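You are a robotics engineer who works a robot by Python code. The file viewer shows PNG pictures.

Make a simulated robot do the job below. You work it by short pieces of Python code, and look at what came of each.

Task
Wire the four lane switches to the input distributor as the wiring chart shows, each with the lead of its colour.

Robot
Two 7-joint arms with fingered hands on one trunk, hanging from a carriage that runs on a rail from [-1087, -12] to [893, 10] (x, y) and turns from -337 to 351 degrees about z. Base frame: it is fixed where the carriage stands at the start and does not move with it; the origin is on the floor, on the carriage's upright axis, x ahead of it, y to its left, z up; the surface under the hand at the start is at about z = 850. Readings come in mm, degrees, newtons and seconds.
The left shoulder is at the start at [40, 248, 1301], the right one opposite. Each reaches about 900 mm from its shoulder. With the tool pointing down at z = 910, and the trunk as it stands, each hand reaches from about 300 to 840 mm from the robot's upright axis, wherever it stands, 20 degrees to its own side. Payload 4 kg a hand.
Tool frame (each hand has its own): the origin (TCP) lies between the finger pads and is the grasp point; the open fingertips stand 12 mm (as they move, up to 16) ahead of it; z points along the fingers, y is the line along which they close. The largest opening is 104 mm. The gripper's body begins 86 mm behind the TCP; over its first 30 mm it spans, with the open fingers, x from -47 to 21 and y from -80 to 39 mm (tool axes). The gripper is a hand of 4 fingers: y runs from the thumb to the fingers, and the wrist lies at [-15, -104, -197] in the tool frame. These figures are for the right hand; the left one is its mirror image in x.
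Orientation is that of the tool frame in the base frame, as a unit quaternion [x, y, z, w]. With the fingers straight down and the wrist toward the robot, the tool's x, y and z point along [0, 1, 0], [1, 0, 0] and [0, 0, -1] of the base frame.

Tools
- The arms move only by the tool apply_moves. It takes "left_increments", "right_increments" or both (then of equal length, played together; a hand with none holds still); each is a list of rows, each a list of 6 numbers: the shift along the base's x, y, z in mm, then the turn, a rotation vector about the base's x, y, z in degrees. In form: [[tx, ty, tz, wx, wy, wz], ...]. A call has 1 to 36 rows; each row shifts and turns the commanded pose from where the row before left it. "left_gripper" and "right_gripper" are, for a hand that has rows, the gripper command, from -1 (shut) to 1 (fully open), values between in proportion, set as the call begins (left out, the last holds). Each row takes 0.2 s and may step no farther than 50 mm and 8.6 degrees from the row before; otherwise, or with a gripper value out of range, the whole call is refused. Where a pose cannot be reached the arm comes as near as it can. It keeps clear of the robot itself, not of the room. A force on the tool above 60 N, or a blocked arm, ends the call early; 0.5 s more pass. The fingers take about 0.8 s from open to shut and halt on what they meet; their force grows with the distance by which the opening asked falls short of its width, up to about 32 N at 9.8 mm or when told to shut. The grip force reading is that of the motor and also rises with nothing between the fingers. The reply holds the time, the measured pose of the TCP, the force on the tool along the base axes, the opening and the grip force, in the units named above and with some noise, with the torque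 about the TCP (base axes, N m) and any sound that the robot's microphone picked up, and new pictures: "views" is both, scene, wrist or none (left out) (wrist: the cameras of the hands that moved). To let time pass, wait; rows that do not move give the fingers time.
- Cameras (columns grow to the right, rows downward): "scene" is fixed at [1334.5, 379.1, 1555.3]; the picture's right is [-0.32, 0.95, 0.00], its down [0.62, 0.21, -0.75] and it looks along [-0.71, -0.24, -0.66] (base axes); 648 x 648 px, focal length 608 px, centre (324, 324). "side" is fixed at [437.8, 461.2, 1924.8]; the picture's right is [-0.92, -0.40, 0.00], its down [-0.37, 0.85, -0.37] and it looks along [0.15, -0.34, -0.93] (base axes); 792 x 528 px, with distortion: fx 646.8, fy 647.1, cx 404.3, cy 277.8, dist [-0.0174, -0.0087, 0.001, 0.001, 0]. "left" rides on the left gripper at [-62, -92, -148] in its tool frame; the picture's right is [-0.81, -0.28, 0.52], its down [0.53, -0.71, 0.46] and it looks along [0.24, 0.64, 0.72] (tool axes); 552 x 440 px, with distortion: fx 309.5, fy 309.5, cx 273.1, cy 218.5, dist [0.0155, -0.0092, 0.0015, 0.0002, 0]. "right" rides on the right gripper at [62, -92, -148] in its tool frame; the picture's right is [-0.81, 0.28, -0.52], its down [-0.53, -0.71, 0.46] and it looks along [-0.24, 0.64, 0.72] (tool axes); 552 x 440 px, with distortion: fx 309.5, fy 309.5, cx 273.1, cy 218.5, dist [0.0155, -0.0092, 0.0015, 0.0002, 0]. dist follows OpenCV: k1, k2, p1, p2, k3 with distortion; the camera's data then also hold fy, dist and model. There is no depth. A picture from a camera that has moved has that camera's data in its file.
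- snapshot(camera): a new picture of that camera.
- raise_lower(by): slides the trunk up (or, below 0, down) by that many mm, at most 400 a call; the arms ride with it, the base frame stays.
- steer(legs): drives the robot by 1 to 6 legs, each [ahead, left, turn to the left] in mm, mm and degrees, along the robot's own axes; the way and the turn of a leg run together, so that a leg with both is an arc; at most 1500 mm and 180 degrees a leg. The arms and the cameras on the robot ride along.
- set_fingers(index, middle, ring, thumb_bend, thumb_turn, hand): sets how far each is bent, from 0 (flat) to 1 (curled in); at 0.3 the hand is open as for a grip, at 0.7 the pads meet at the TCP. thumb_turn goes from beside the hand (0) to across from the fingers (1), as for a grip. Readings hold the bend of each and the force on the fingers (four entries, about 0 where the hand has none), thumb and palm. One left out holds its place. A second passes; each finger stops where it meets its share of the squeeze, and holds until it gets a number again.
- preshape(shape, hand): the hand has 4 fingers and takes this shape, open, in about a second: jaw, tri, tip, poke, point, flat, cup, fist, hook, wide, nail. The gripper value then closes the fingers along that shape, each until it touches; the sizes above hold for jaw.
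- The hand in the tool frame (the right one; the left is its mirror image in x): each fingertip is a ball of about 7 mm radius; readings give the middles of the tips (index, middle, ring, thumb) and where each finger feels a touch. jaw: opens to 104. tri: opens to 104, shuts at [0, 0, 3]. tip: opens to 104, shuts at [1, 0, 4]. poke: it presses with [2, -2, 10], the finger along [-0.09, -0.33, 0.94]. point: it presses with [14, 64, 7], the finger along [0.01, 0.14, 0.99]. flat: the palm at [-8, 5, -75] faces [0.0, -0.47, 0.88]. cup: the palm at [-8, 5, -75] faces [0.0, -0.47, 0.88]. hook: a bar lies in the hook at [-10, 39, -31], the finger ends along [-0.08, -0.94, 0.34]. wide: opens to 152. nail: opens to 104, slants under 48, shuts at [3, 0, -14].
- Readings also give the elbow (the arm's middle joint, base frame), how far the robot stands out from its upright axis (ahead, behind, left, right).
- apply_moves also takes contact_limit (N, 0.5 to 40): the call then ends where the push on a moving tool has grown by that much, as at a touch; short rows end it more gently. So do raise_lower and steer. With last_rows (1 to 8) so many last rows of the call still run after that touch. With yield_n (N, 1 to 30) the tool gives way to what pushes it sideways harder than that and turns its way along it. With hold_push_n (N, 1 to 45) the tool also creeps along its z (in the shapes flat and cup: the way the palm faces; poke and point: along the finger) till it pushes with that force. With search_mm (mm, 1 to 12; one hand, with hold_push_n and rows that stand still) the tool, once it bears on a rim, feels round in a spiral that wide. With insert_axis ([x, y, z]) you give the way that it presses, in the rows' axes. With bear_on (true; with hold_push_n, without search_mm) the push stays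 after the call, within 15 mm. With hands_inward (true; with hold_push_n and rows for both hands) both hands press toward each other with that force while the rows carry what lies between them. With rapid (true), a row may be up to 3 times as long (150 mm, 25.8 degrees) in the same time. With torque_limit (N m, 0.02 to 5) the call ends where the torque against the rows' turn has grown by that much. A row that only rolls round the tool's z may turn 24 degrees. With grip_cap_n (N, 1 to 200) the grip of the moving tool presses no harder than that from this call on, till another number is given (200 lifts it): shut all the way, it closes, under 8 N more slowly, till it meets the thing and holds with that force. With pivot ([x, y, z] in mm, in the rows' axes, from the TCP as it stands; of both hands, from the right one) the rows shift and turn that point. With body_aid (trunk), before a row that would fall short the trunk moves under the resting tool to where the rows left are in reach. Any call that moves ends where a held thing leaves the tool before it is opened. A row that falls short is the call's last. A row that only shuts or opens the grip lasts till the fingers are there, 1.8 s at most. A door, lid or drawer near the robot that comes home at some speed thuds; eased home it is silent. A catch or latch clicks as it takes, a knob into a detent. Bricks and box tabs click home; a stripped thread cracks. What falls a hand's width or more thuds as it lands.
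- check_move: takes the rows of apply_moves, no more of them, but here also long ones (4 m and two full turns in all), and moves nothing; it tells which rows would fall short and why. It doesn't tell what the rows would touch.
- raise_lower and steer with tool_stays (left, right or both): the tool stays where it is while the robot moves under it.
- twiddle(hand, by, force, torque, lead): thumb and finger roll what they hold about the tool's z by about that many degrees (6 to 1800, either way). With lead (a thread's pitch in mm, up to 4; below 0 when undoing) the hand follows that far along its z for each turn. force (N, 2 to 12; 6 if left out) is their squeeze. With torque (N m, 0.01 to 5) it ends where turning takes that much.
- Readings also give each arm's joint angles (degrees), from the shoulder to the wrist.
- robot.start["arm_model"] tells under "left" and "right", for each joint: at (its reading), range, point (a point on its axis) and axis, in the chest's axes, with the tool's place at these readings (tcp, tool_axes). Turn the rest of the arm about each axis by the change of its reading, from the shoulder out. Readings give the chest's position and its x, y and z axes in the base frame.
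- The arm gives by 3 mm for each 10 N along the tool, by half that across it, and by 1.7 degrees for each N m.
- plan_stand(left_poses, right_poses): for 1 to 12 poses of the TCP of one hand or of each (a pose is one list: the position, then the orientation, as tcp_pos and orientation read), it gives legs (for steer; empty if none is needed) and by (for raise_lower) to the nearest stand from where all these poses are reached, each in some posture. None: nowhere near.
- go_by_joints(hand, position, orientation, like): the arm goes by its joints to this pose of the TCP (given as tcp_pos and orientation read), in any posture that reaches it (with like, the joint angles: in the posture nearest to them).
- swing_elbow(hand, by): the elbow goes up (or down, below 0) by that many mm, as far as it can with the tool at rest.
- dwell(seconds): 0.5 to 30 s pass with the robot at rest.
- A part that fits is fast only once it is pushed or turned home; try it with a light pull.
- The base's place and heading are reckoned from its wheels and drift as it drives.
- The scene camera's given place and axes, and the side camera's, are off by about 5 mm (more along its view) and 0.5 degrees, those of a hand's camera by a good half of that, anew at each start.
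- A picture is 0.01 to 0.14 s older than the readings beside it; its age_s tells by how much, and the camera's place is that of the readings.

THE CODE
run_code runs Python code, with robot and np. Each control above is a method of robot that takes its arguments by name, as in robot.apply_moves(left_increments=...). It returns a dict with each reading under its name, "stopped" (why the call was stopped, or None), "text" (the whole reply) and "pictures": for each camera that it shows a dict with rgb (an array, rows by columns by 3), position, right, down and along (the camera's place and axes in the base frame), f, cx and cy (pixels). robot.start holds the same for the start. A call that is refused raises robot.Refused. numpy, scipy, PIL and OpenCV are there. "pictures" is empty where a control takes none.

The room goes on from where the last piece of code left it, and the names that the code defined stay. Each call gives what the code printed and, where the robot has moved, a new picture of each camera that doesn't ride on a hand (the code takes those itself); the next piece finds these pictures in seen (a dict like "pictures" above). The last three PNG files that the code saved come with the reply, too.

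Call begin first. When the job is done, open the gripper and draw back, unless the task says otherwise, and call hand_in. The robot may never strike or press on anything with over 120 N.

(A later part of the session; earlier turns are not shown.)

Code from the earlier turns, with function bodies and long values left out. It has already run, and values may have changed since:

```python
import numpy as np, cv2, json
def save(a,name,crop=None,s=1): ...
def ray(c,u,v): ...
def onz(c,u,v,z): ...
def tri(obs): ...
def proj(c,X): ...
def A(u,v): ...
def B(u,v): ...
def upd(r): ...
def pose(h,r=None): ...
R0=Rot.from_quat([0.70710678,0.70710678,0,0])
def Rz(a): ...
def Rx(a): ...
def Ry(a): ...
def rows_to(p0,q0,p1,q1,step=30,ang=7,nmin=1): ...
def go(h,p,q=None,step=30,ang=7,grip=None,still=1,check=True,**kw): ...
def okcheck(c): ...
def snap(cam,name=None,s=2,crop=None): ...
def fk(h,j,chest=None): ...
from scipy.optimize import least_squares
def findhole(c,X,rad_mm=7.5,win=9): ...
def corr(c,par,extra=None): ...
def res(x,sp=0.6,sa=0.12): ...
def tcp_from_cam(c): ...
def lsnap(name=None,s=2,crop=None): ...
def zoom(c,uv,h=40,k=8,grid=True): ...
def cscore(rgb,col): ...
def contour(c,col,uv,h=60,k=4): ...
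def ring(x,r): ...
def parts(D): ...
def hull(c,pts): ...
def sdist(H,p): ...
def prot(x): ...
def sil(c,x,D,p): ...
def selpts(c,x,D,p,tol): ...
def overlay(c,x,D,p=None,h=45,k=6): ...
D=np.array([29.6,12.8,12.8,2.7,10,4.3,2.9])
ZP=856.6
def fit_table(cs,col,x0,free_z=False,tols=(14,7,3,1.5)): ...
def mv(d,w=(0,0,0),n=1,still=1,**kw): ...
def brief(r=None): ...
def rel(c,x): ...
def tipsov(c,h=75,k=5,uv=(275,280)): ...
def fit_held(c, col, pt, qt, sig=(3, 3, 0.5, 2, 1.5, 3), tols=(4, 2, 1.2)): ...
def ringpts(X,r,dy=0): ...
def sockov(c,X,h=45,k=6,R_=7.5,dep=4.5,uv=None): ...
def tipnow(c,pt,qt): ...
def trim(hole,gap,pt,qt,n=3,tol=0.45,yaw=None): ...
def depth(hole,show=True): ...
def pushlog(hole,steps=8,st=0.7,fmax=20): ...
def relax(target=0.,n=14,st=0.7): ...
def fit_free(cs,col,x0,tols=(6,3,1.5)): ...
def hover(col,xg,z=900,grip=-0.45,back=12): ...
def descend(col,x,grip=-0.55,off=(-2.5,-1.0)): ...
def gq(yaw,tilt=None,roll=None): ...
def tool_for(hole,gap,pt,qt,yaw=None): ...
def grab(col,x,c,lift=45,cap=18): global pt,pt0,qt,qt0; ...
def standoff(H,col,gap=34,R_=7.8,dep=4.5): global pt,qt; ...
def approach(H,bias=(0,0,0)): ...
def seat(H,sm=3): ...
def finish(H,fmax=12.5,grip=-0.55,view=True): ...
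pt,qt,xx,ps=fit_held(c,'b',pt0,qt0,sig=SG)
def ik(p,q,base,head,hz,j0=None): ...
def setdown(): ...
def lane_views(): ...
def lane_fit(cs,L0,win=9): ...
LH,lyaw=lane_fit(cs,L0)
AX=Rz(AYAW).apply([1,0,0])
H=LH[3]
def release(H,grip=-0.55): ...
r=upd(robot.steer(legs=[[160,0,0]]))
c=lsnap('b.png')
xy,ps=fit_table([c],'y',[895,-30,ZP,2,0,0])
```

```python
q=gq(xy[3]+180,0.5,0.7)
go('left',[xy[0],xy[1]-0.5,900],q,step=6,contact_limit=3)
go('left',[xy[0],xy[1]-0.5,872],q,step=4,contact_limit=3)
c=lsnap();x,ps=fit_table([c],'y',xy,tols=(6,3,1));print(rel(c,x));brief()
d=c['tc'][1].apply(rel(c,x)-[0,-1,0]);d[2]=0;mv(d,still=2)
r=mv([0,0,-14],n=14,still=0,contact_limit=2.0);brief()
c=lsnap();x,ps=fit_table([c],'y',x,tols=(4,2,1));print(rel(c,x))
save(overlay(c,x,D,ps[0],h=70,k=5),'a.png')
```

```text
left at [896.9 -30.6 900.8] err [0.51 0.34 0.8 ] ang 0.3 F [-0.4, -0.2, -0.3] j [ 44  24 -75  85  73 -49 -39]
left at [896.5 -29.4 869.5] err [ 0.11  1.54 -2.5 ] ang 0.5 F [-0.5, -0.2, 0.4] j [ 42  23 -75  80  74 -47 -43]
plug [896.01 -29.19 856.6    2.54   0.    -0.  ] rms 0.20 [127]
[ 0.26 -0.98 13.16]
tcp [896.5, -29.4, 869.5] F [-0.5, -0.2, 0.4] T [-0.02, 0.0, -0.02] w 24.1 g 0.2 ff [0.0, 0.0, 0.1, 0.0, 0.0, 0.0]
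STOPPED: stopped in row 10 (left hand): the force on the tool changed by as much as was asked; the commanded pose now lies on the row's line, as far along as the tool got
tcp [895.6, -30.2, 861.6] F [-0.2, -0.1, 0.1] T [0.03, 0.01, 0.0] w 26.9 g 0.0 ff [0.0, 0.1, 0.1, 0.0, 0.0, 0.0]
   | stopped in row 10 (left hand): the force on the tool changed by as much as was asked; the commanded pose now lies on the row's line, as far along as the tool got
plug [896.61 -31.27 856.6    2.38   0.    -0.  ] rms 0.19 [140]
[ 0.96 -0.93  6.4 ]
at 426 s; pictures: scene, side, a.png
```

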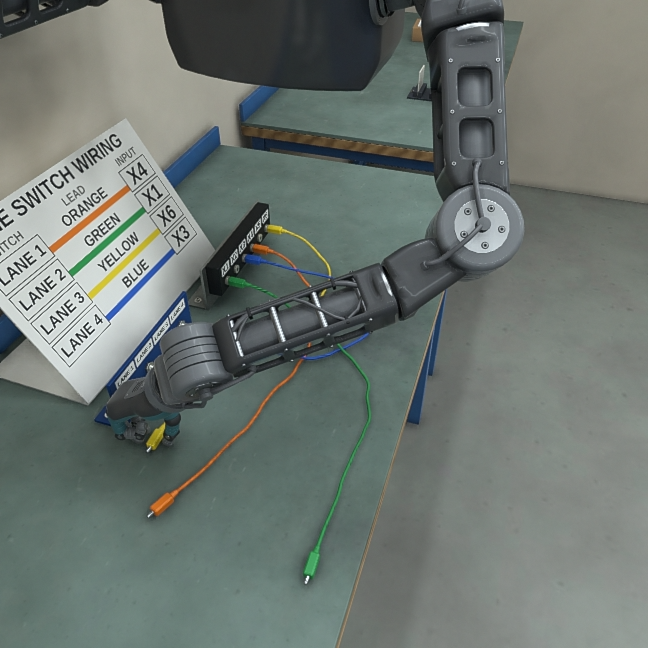

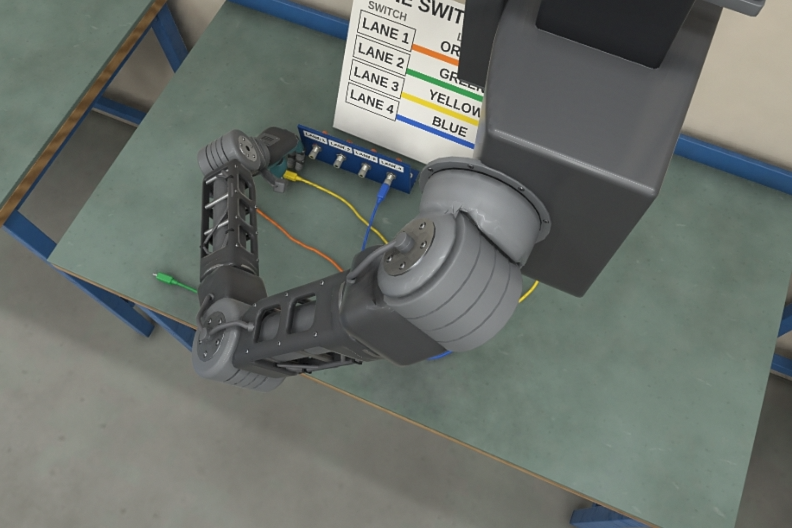

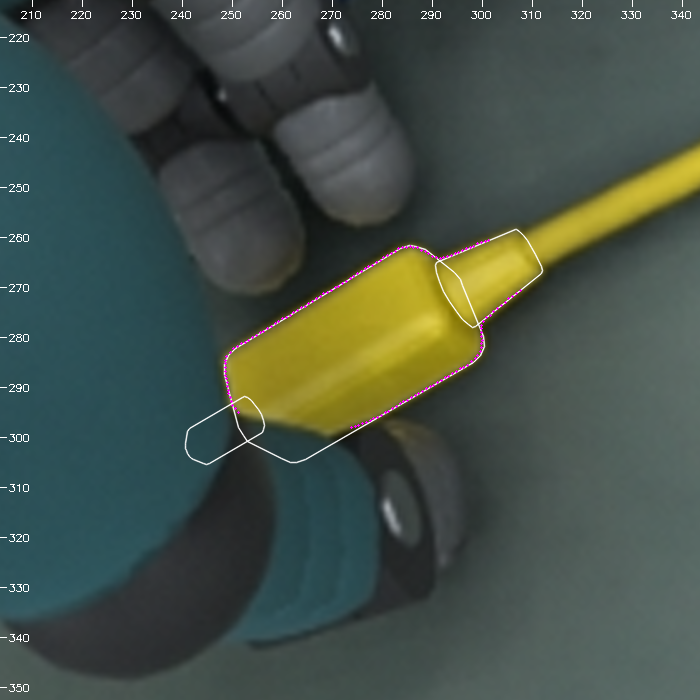

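```python
mv([0,0,0.3]);mv([0,0,0],still=4,left_gripper=-1,grip_cap_n=12);mv([0,0,0],still=2,left_gripper=-1,grip_cap_n=16);brief()
mv([0,5,14],n=4)
go('left',[872,12,880],gq(150,0.5,0.7),step=6,ang=3);brief()
setdown()
c=lsnap('b.png')
xy,ps=fit_table([c],'y',[872,12,ZP,-30,0,0]);save(overlay(c,xy,D,ps[0]),'a.png')
```

```text
tcp [896.6, -30.6, 863.5] F [0.0, -0.2, 0.1] T [-0.02, 0.02, 0.01] w 7.3 g 16.1 ff [8.3, 7.2, 0.1, 0.0, 15.6, 0.0]
   | left_mean force: [-0.2, -0.12, -0.1]
   | left_touch: [[-8.3, 6.4, 3.4], [8.7, 6.1, 3.8], -, [0.6, -7.6, 2.0]]
left at [870.9  14.1 879.9] err [-1.1  2.1 -0.1] ang 0.3 F [-0.3, -0.6, 0.0] j [ 45  24 -75  77  90 -66 -80]
tcp [870.9, 14.1, 879.9] F [-0.3, -0.6, 0.0] T [0.01, 0.04, 0.03] w 7.2 g 16.0 ff [8.1, 7.7, 0.0, 0.0, 15.7, 0.0]
   | left_touch: [[-8.7, 6.2, 4.3], [8.8, 6.3, 4.4], -, [0.2, -7.3, 2.3]]
STOPPED: stopped in row 8 (left hand): the force on the tool changed by as much as was asked; the commanded pose now lies on the row's line, as far along as the tool got
tcp [873.1, 13.7, 863.1] F [0.0, 0.5, 0.6] T [0.02, 0.04, 0.03] w 7.5 g 16.3 ff [8.1, 7.8, 0.0, 0.0, 15.8, 0.0]
   | left_touch: [[-8.0, 6.3, 4.0], [8.2, 5.6, 4.1], -, [1.0, -6.3, 3.2]]
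   | stopped in row 8 (left hand): the force on the tool changed by as much as was asked; the commanded pose now lies on the row's line, as far along as the tool got
tcp [871.9, 13.3, 863.9] F [-0.4, -0.1, 0.0] T [-0.04, 0.02, -0.01] w 25.8 g 0.1 ff [0.0, 0.0, 0.0, 0.1, 0.1, 0.0]
   | left_mean force: [0.12, -0.02, 0.0]
plug [872.25  12.79 856.6  -29.92   0.    -0.  ] rms 0.22 [110]
at 440 s; pictures: scene, side, b.png, a.png
```

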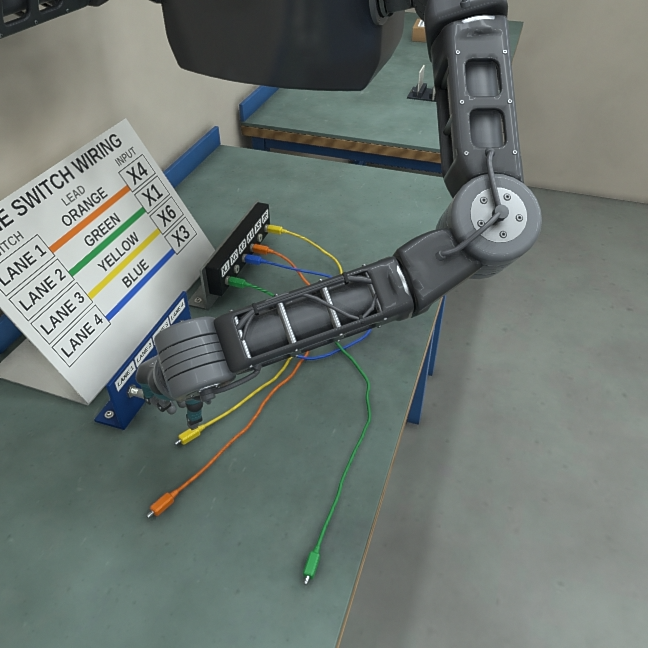

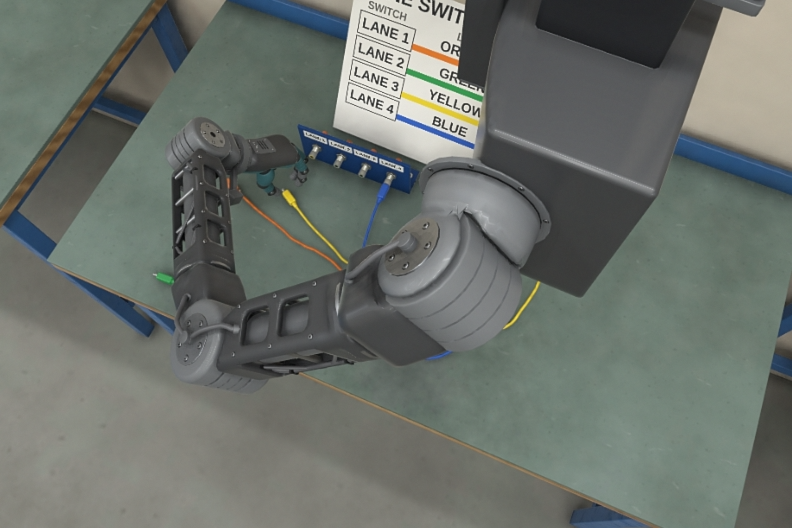

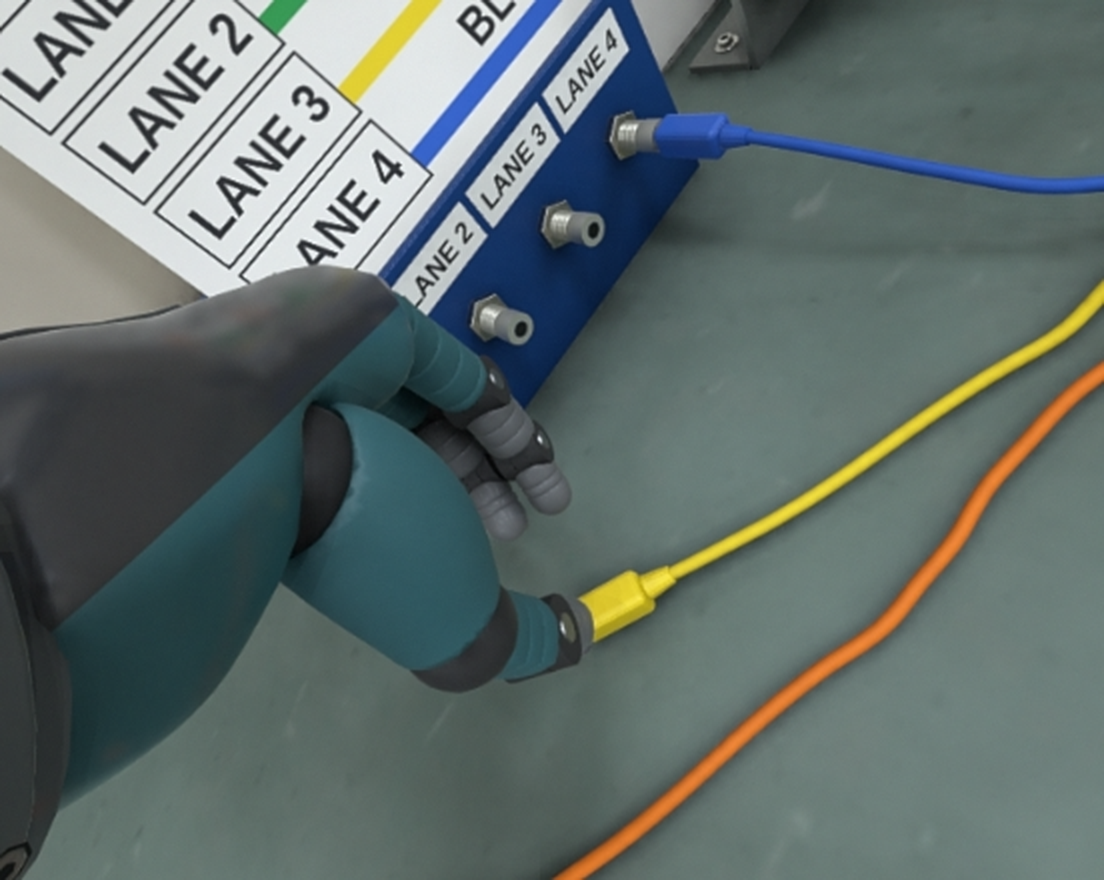

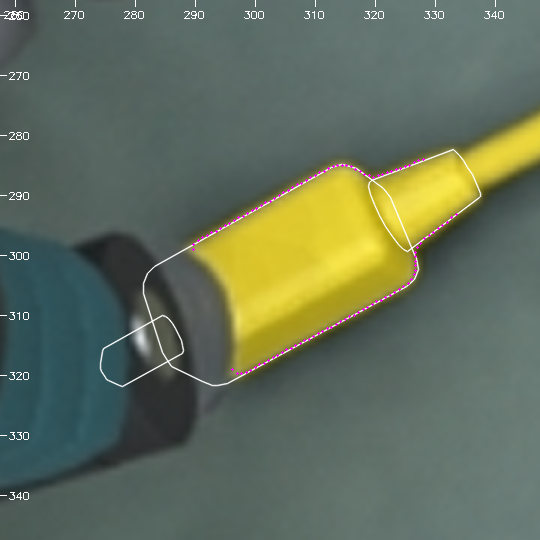

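```python
def lane_fit(cs,L0,ks,win=9):
    obs=[];tiles=[]
    for i,c in enumerate(cs):
        row=[]
        for k in ks:
            p=findhole(c,L0[k],rad_mm=6,win=win);t=np.zeros((120,120,3),np.uint8)
            if p is not None:
                obs.append((i,k,p));M=np.array([[4,0,60-4*p[0]],[0,4,60-4*p[1]]],float)
                t=cv2.warpAffine(c['rgb'],M,(120,120),flags=cv2.INTER_CUBIC);cv2.drawMarker(t,(60,60),(255,0,0),0,7,1)
            row.append(t)
        tiles.append(np.hstack(row))
    save(np.vstack(tiles),'c.png')
    def holes(v):return np.array([v[:3]+(1.5-k)*v[4]*np.array([np.cos(np.radians(v[3])),np.sin(np.radians(v[3])),0]) for k in range(4)])
    def f(v):
        Hh=holes(v);ex=v[5:].reshape(-1,6);cc=[corr(c,np.zeros(6),e) for c,e in zip(cs,ex)]
        return np.r_[np.concatenate([(proj(cc[i],Hh[k])[0]-p)/.25 for i,k,p in obs]),(ex[:,:3]/.8).ravel(),(ex[:,3:]/.12).ravel(),(v[4]-50)/.1]
    s=least_squares(f,np.r_[L0.mean(0),0.5,50,np.zeros(6*len(cs))],loss='soft_l1')
    print('lanes',s.x[:5],'res %.2f'%(np.std(s.fun[:2*len(obs)])*.25),len(obs));print(s.x[5:].reshape(-1,6)[:,:3]);return holes(s.x),s.x[3]
cs=[]
go('left',[872,25,945],gq(150,0.5,0.7))
for p,q in [([860,20,945],Rz(-70)*R0),([835,10,940],Rz(-50)*Ry(-20)*R0),([810,20,945],Rz(-35)*Rx(-20)*R0),([790,35,935],Rz(-15)*Rx(-20)*R0)]:
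    go('left',p,q,still=3);cs.append(lsnap())
LH,lyaw=lane_fit(cs,LH,[0,1,2]);print(LH)
go('left',[860,25,945],gq(-60),ang=5)
xy=hover('y',xy,z=900)
```

```text
left at [870.7  25.3 945.6] err [-1.3  0.3  0.6] ang 0.7 F [-0.2, -0.5, 0.4] j [ 48  29 -71  87  90 -70 -73]
left at [859.8  19.9 944.8] err [-0.2 -0.1 -0.2] ang 0.5 F [-0.6, 0.0, 0.3] j [ 37  38 -70 108  53 -51  -8]
left at [836.3  10.2 938.7] err [ 1.3  0.2 -1.3] ang 0.2 F [0.6, 0.4, 0.8] j [  9  40 -56 117  13 -32  19]
left at [809.6  19.6 946.2] err [-0.4 -0.4  1.2] ang 0.2 F [-1.0, 0.7, -0.3] j [ 14  40 -54 119  35 -51  31]
left at [790.4  34.5 934.5] err [ 0.4 -0.5 -0.5] ang 0.3 F [-1.3, -0.1, 0.3] j [ -1  37 -48 125   9 -56  53]
lanes [782.01 -60.66 899.89   0.3   50.  ] res 0.04 12
[[-0.25  0.47 -0.15]
 [ 0.06 -0.07  0.01]
 [ 0.07  0.04 -0.04]
 [ 0.11 -0.43  0.19]]
[[857.01 -60.26 899.89]
 [807.01 -60.53 899.89]
 [757.01 -60.79 899.89]
 [707.01 -61.05 899.89]]
left at [859.6  24.4 946.8] err [-0.4 -0.6  1.8] ang 0.2 F [0.2, 0.8, 0.3] j [  6   5 -50 108 -29 -98  74]
left at [863.1  20.2 899. ] err [ 1.25  1.42 -1.  ] ang 0.3 F [0.5, -0.4, -0.2] j [  12   -3  -50   88  -30 -109  104]
plug [873.41  15.11 856.6  -29.29  -0.     0.01] rms 0.55 [129]
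at 452 s; pictures: scene, side, c.png, b.png, a.png
```

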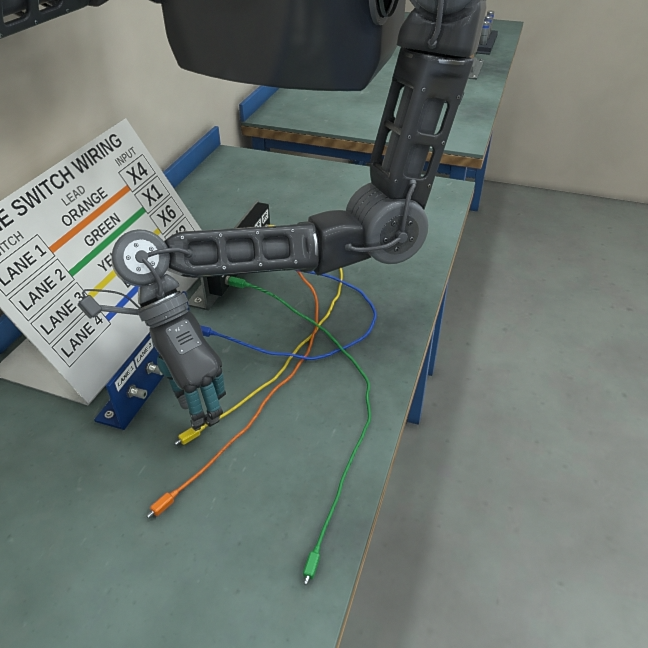

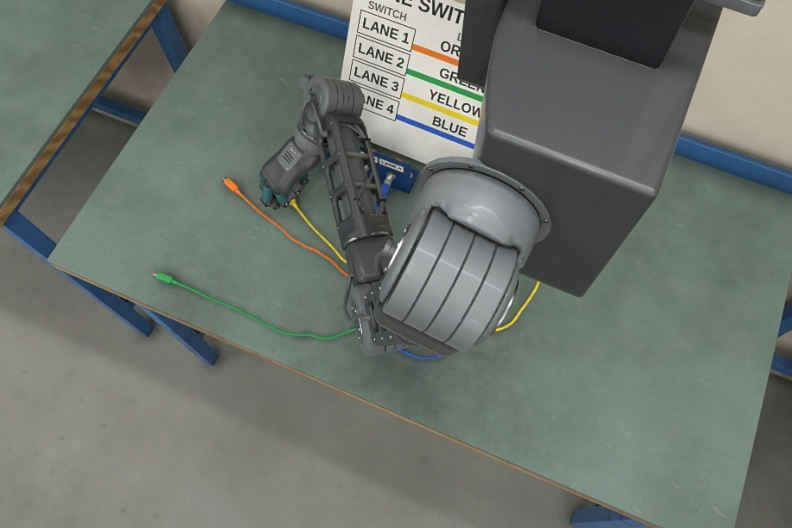

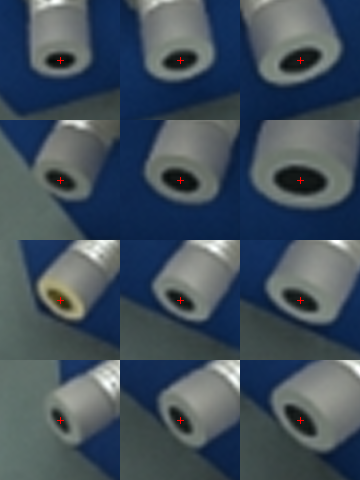

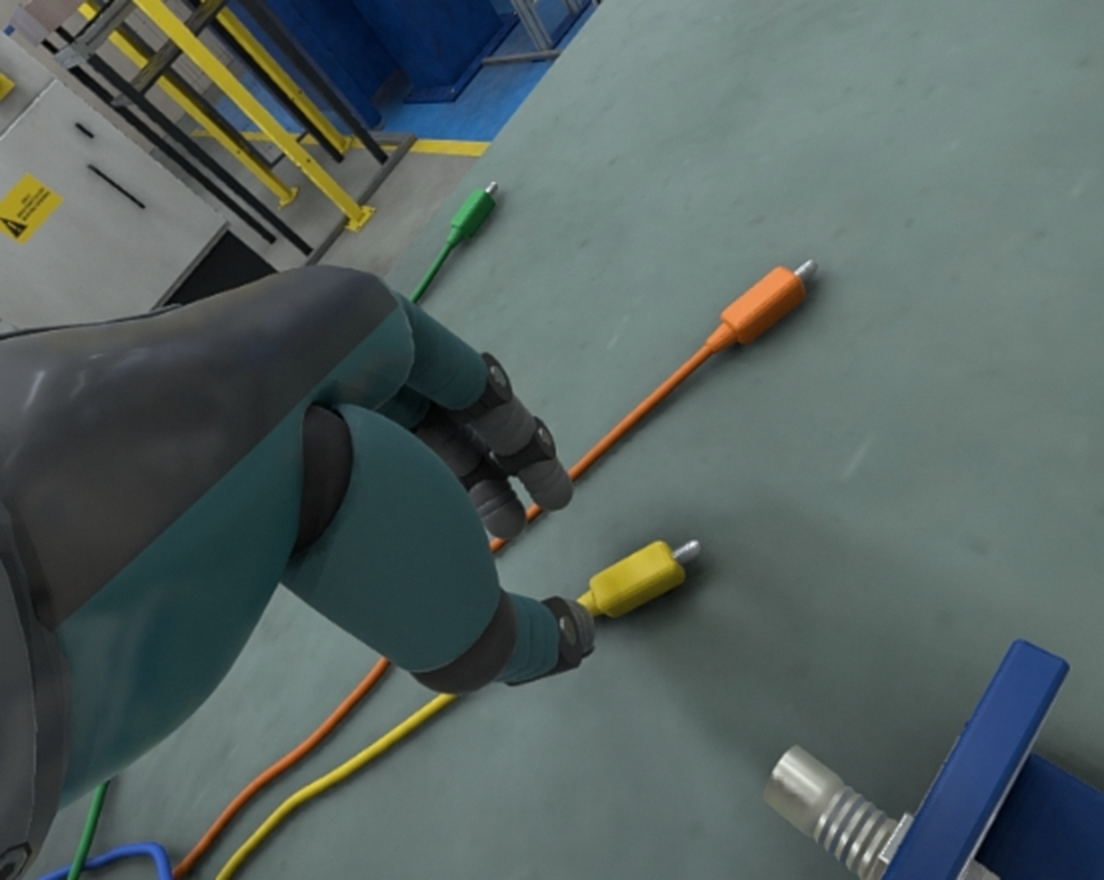

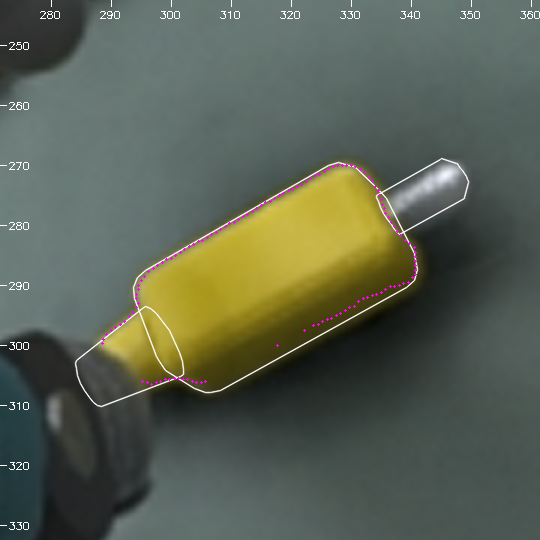

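```python
AYAW=-90+lyaw;AX=Rz(AYAW).apply([1,0,0])
x,c=descend('y',xy,grip=-0.5,off=(-2.5,-1.0))
c=grab('y',x,c,lift=45)
```

```text
left at [872.3  18.3 880.2] err [1.07 1.97 0.2 ] ang 0.4 F [-0.6, 0.0, 0.6] j [  15   -2  -54   84  -25 -107  108]
plug [874.99  13.36 856.6  -29.19   0.     0.  ] rms 0.26 [83]
corr [  0.83  -2.67 -11.26]
plug [873.83  13.45 856.6  -29.9   -0.     0.  ] rms 0.30 [93]
plug in tool [-3.48  1.66 12.03]
STOPPED: stopped in row 8 (left hand): the force on the tool changed by as much as was asked; the commanded pose now lies on the row's line, as far along as the tool got
tcp [873.4, 14.9, 862.7] F [-0.1, 0.7, 1.2] T [-0.01, 0.03, 0.0] w 25.9 g 0.1 ff [0.1, 0.1, 0.1, 0.0, 0.6, 0.1]
   | left_touch: [-, -, -, [-3.1, -23.9, 12.2]]
   | stopped in row 8 (left hand): the force on the tool changed by as much as was asked; the commanded pose now lies on the row's line, as far along as the tool got
plug [873.5   13.66 856.6  -29.45   0.    -0.  ] rms 0.33 [79]
plug in tool [-1.85 -1.7   5.31] [872.61  16.06 861.89]
tcp [872.5, 15.0, 863.2] F [-0.3, 0.2, -0.7] T [0.03, 0.01, -0.03] w 6.9 g 18.1 ff [8.6, 7.8, 0.1, 0.0, 16.4, 0.0]
   | left_mean force: [-0.03, -0.1, 0.11]
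   | left_touch: [[-9.7, 5.1, 3.6], [9.3, 5.6, 3.9], -, [0.3, -7.4, 2.9]]
tcp [873.1, 16.6, 907.7] F [-0.5, -0.6, 0.0] T [-0.04, 0.0, -0.02] w 6.9 g 18.1 ff [8.7, 7.7, 0.0, 0.0, 16.4, 0.0]
   | left_mean force: [-0.37, 0.26, -0.09]
   | left_touch: [[-9.6, 4.8, 4.2], [8.9, 5.9, 3.8], -, [-0.2, -6.5, 2.3]]
[[-10.0, 10.1, 3.8], [8.6, 9.3, 3.9], [25.0, -5.6, -65.2], [-0.7, -12.3, 3.0]]
held: in tool [-2.38 -0.65  5.66] d [-0.53  0.95  0.   -2.08  0.    0.  ] rms 0.37 83
at 462 s; pictures: scene, side, a.png
```

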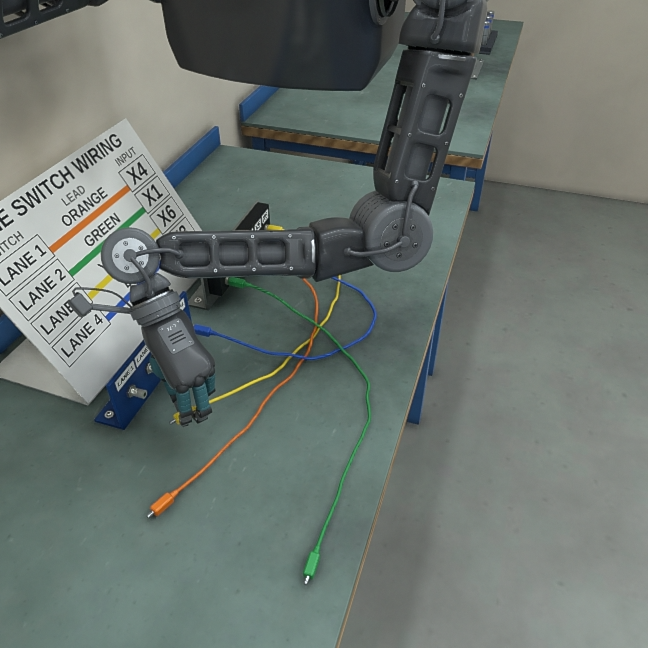

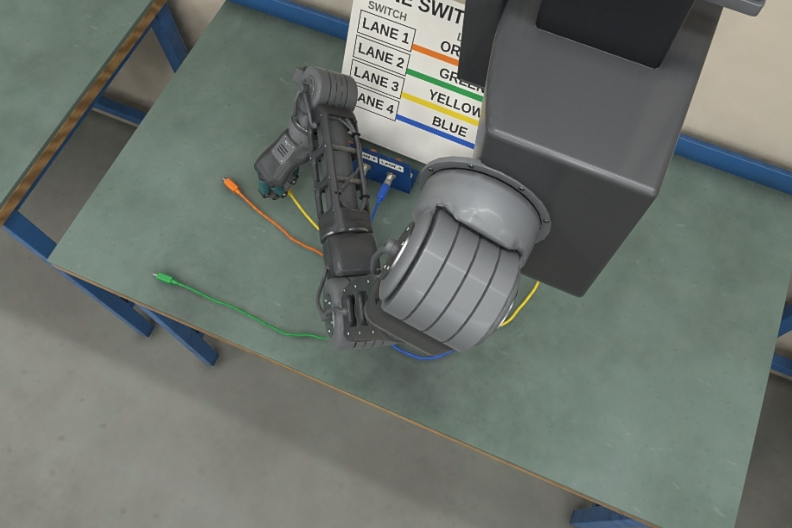

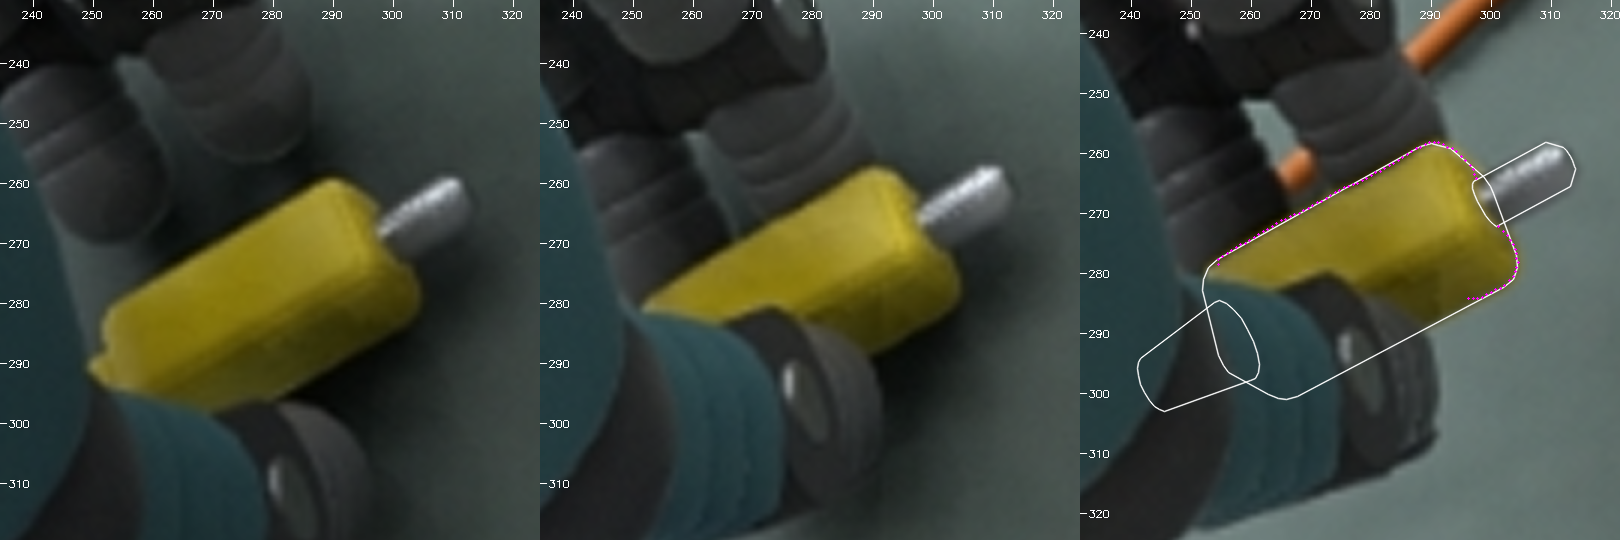

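```python
go('left',[820,15,912],gq(-70),step=8,ang=4)
go('left',[765,5,910],gq(-88),step=8,ang=4)
H=LH[2];c=standoff(H,'y',gap=22,R_=6,dep=10)
```

```text
left at [820.  15. 913.] err [0. 0. 1.] ang 0.3 F [0.1, -0.5, 0.5] j [ 17  18 -69 110 -16 -97  88]
left at [766.3   6.  909.8] err [ 1.3  1.  -0.2] ang 0.1 F [0.0, -0.2, -0.2] j [ 15  25 -75 118 -16 -89  80]
left at [757.9 -13.6 902.7] err [ 0.63 -1.43 -2.8 ] ang 0.4 F [0.4, 0.0, 0.4] j [ 16  23 -77 115 -17 -89  81]
tcp [757.9, -13.6, 902.7] F [0.4, 0.0, 0.4] T [-0.01, 0.02, -0.04] w 6.9 g 17.8 ff [8.8, 7.6, 0.0, 0.1, 16.5, 0.0]
   | left_mean force: [0.08, -0.07, -0.23]
   | left_touch: [[-7.9, 7.0, 4.2], [9.9, 5.9, 4.0], -, [1.1, -6.8, 2.7]]
held: in tool [-1.31 -0.57  5.66] d [ 0.54  1.03  0.   -1.34  0.01  0.01] rms 0.42 79
tip-hole [-0.7  20.81 -0.77] axis [ 0.02 -1.    0.01] [[-7.8, 10.1, 3.4], [10.2, 9.8, 4.2], [24.9, -3.4, -64.6], [1.2, -11.6, 3.2]]
at 468 s; pictures: scene, side, b.png, a.png
```

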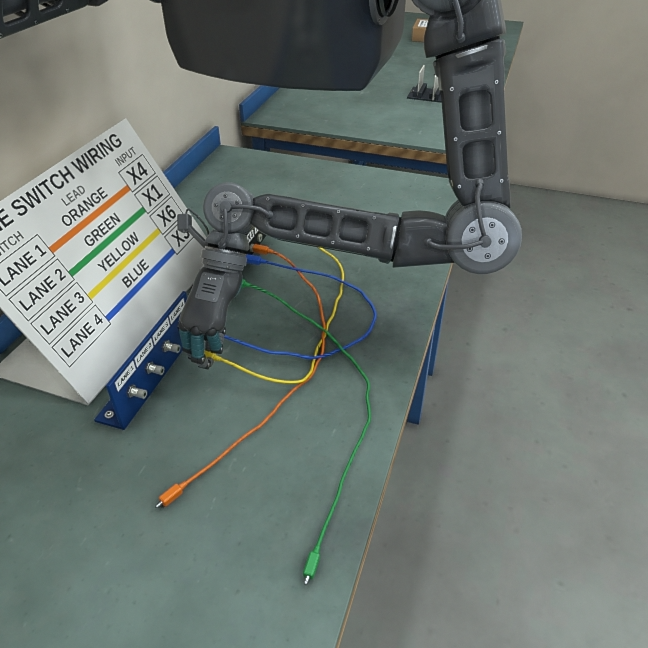

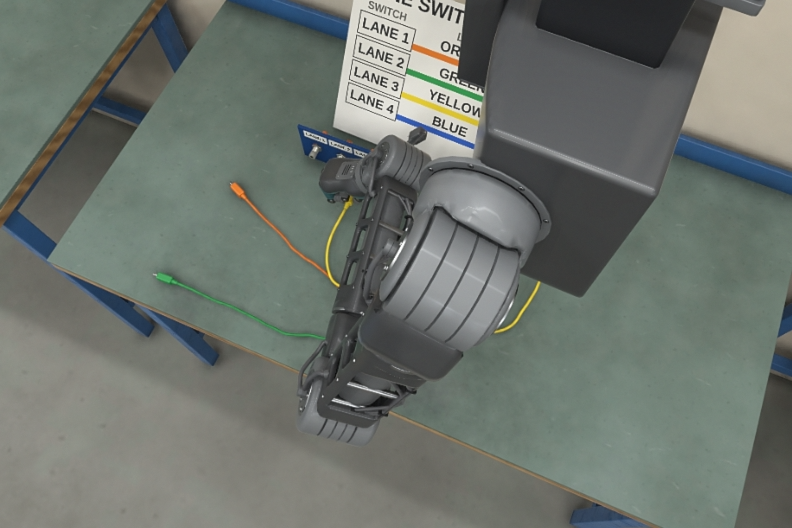

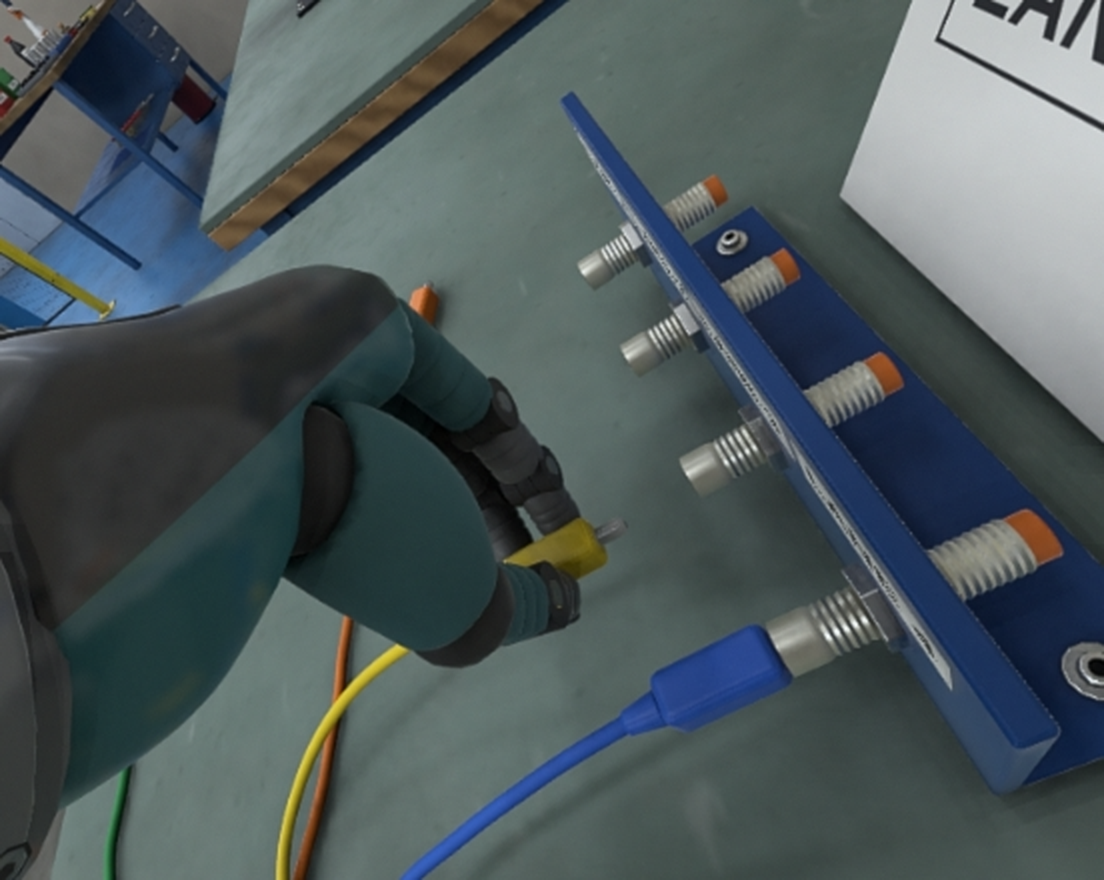

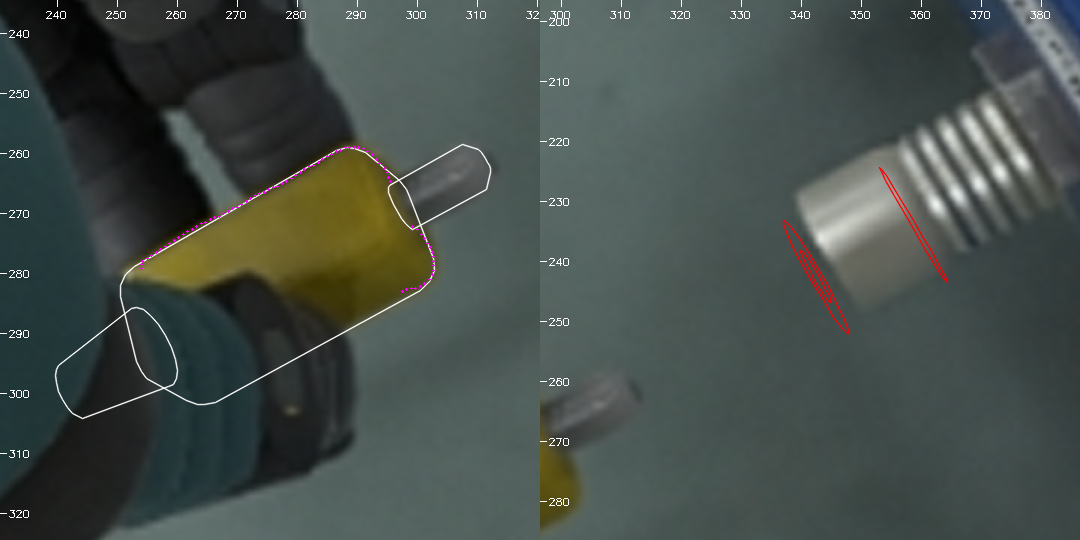

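```python
def side_by_side(c,H):
    t=sockov(c,H,35,10,R_=6,dep=10,uv=(312,258));_,f=zoom(c,(312,258),35,10)
    tp,a=tipnow(c,pt,qt)
    l=f(proj(c,[tp-a*20,tp+a*25])).astype(int);cv2.line(t,tuple(l[0]),tuple(l[1]),(0,255,255),1,cv2.LINE_AA)
    return t
mv(np.array([1.6,0,1.3])+AX*16,n=5,still=3)
c,e=depth(H);brief();save(side_by_side(c,H),'a.png')
```

```text
tip-hole [-0.57  6.37  2.65]
tcp [758.5, -29.3, 906.6] F [0.0, -0.5, 0.8] T [-0.02, 0.02, -0.01] w 6.9 g 18.2 ff [8.8, 8.0, 0.0, 0.0, 16.8, 0.1]
   | left_mean force: [0.17, -0.01, -0.31]
   | left_touch: [[-7.7, 6.4, 3.7], [10.2, 5.9, 3.7], -, [1.3, -7.6, 2.9]]
at 470 s; pictures: scene, side, a.png
```

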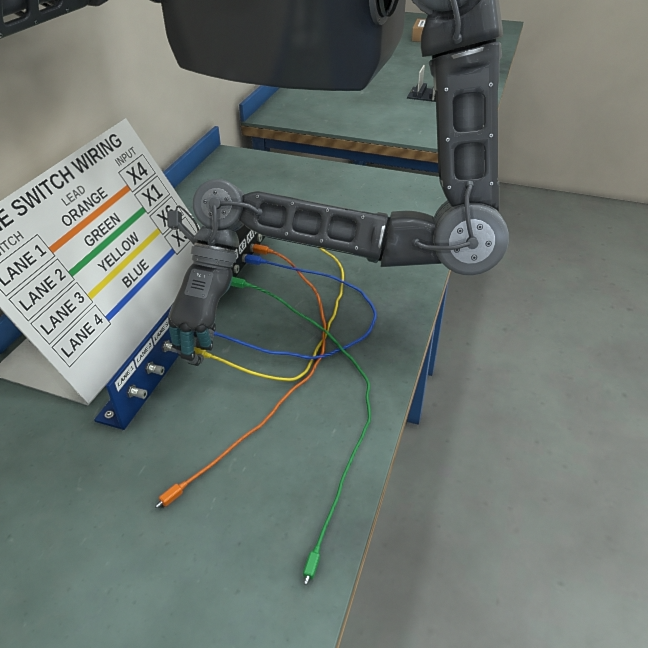

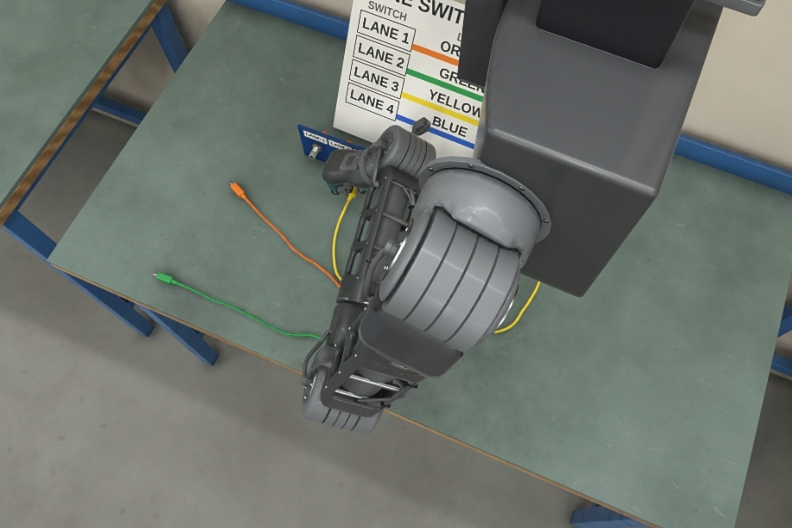

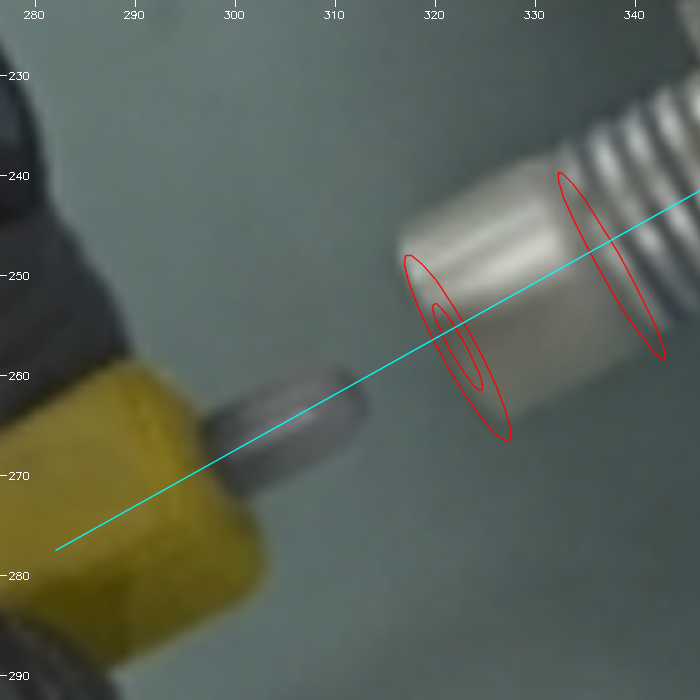

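```python
mv([0.8,0,-1.3],still=2);depth(H)
r=mv(AX*12,n=14,still=0,contact_limit=3.0);brief();c,e=depth(H)
save(side_by_side(c,H),'a.png')
```

```text
tip-hole [1.63 6.64 0.15]
STOPPED: stopped in row 12 (left hand): the force on the tool changed by as much as was asked; the commanded pose now lies on the row's line, as far along as the tool got
tcp [759.3, -38.6, 904.7] F [-0.1, 0.9, -0.8] T [-0.01, 0.02, 0.02] w 6.8 g 18.3 ff [9.1, 8.2, 0.0, 0.0, 16.8, 0.0]
   | left_touch: [[-8.8, 6.2, 4.9], [10.3, 6.1, 4.5], -, [-0.3, -6.8, 3.8]]
   | stopped in row 12 (left hand): the force on the tool changed by as much as was asked; the commanded pose now lies on the row's line, as far along as the tool got
  tip-hole [ 2.18 -1.84  0.48]
at 473 s; pictures: scene, side, a.png
```

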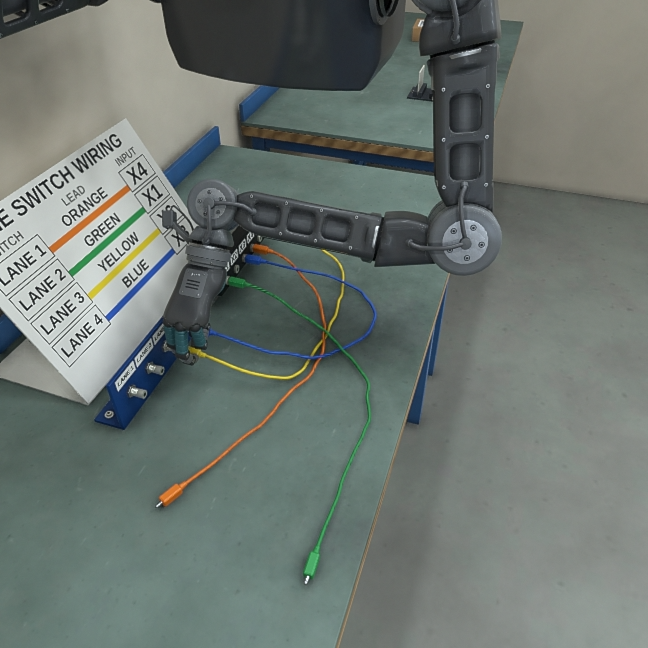

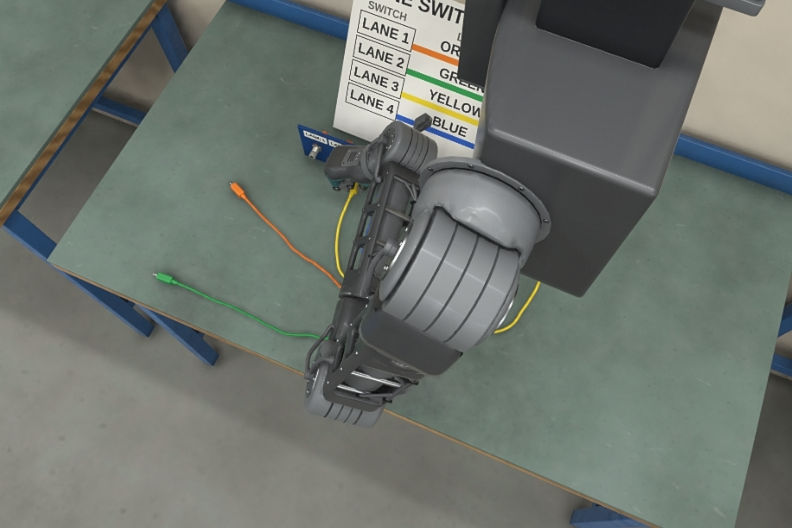

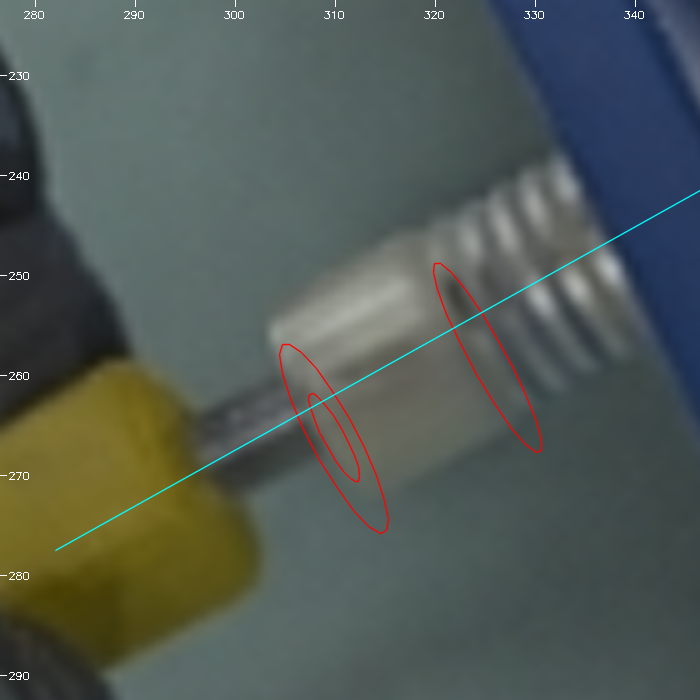

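```python
mv([0,0,0],still=1,left_gripper=-1,grip_cap_n=22)
c=pushlog(H,18,st=1.2,fmax=13.5)
save(zoom(c,(305,260),40,9)[0],'a.png');brief()
```

```text
0 e [ 0.98 -2.49  0.32] F [2.37, 2.78, -0.56] T [0.04, -0.02, 0.03] ff [11.9, 9.9, 0.1, 0.1, 20.3, 0.0] []
1 e [ 1.23 -2.85  0.08] F [0.98, 3.32, 0.22] T [0.02, 0.0, 0.02] ff [11.6, 10.3, 0.1, 0.0, 20.7, 0.1] []
2 e [ 1.85 -4.92 -1.27] F [0.52, 4.75, 0.2] T [-0.02, -0.04, -0.03] ff [11.2, 10.4, 0.1, 0.0, 21.0, 0.1] []
3 e [ 2.02 -3.86 -0.22] F [1.1, 5.8, 0.68] T [0.02, 0.0, 0.01] ff [11.2, 10.3, 0.1, 0.0, 21.3, 0.0] []
4 e [ 2.83 -4.39  0.  ] F [0.65, 7.23, 0.44] T [0.02, 0.01, 0.0] ff [11.1, 10.4, 0.0, 0.0, 21.3, 0.1] []
5 e [ 1.27 -5.84 -0.36] F [0.25, 8.66, 0.8] T [0.0, -0.03, -0.01] ff [11.1, 10.3, 0.0, 0.0, 21.3, 0.0] []
6 e [ 1.55 -6.17 -0.83] F [0.23, 9.07, 1.11] T [0.0, 0.02, -0.04] ff [11.1, 10.4, 0.0, 0.1, 21.6, 0.1] []
7 e [ 2.12 -6.08 -0.51] F [-0.07, 10.97, 1.53] T [0.0, 0.01, 0.04] ff [11.4, 10.0, 0.1, 0.1, 21.5, 0.0] []
8 e [ 2.1  -6.21 -0.18] F [0.05, 12.03, 1.16] T [0.01, 0.0, -0.03] ff [11.5, 9.9, 0.1, 0.0, 21.4, 0.0] []
9 e [  1.13 -10.5   -1.3 ] F [-0.05, 8.87, 1.35] T [0.0, 0.02, -0.01] ff [11.7, 9.6, 0.1, 0.0, 21.5, 0.0] ['heard: snap']
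10 e [  2.68 -11.32  -0.34] F [-0.95, 10.25, 2.33] T [0.0, 0.03, -0.02] ff [11.3, 9.7, 0.0, 0.0, 21.8, 0.0] []
11 e [  2.28 -11.54  -0.3 ] F [-1.23, 13.37, 3.45] T [0.02, 0.01, 0.02] ff [11.4, 9.7, 0.1, 0.0, 22.2, 0.0] []
12 e [  2.3  -11.49  -0.09] F [-0.56, 13.92, 2.48] T [0.01, 0.01, 0.01] ff [12.4, 9.7, 0.0, 0.1, 22.4, 0.0] []
tcp [760.6, -46.6, 904.9] F [-1.0, 14.4, 2.7] T [0.01, 0.01, 0.01] w 6.0 g 21.9 ff [12.4, 9.7, 0.0, 0.1, 22.4, 0.0]
   | left_mean force: [-0.56, 13.92, 2.48]
   | left_touch: [[-9.8, 5.1, 3.6], [10.0, 5.6, 3.5], -, [0.9, -7.8, 2.9]]
at 484 s; pictures: scene, side, a.png
```

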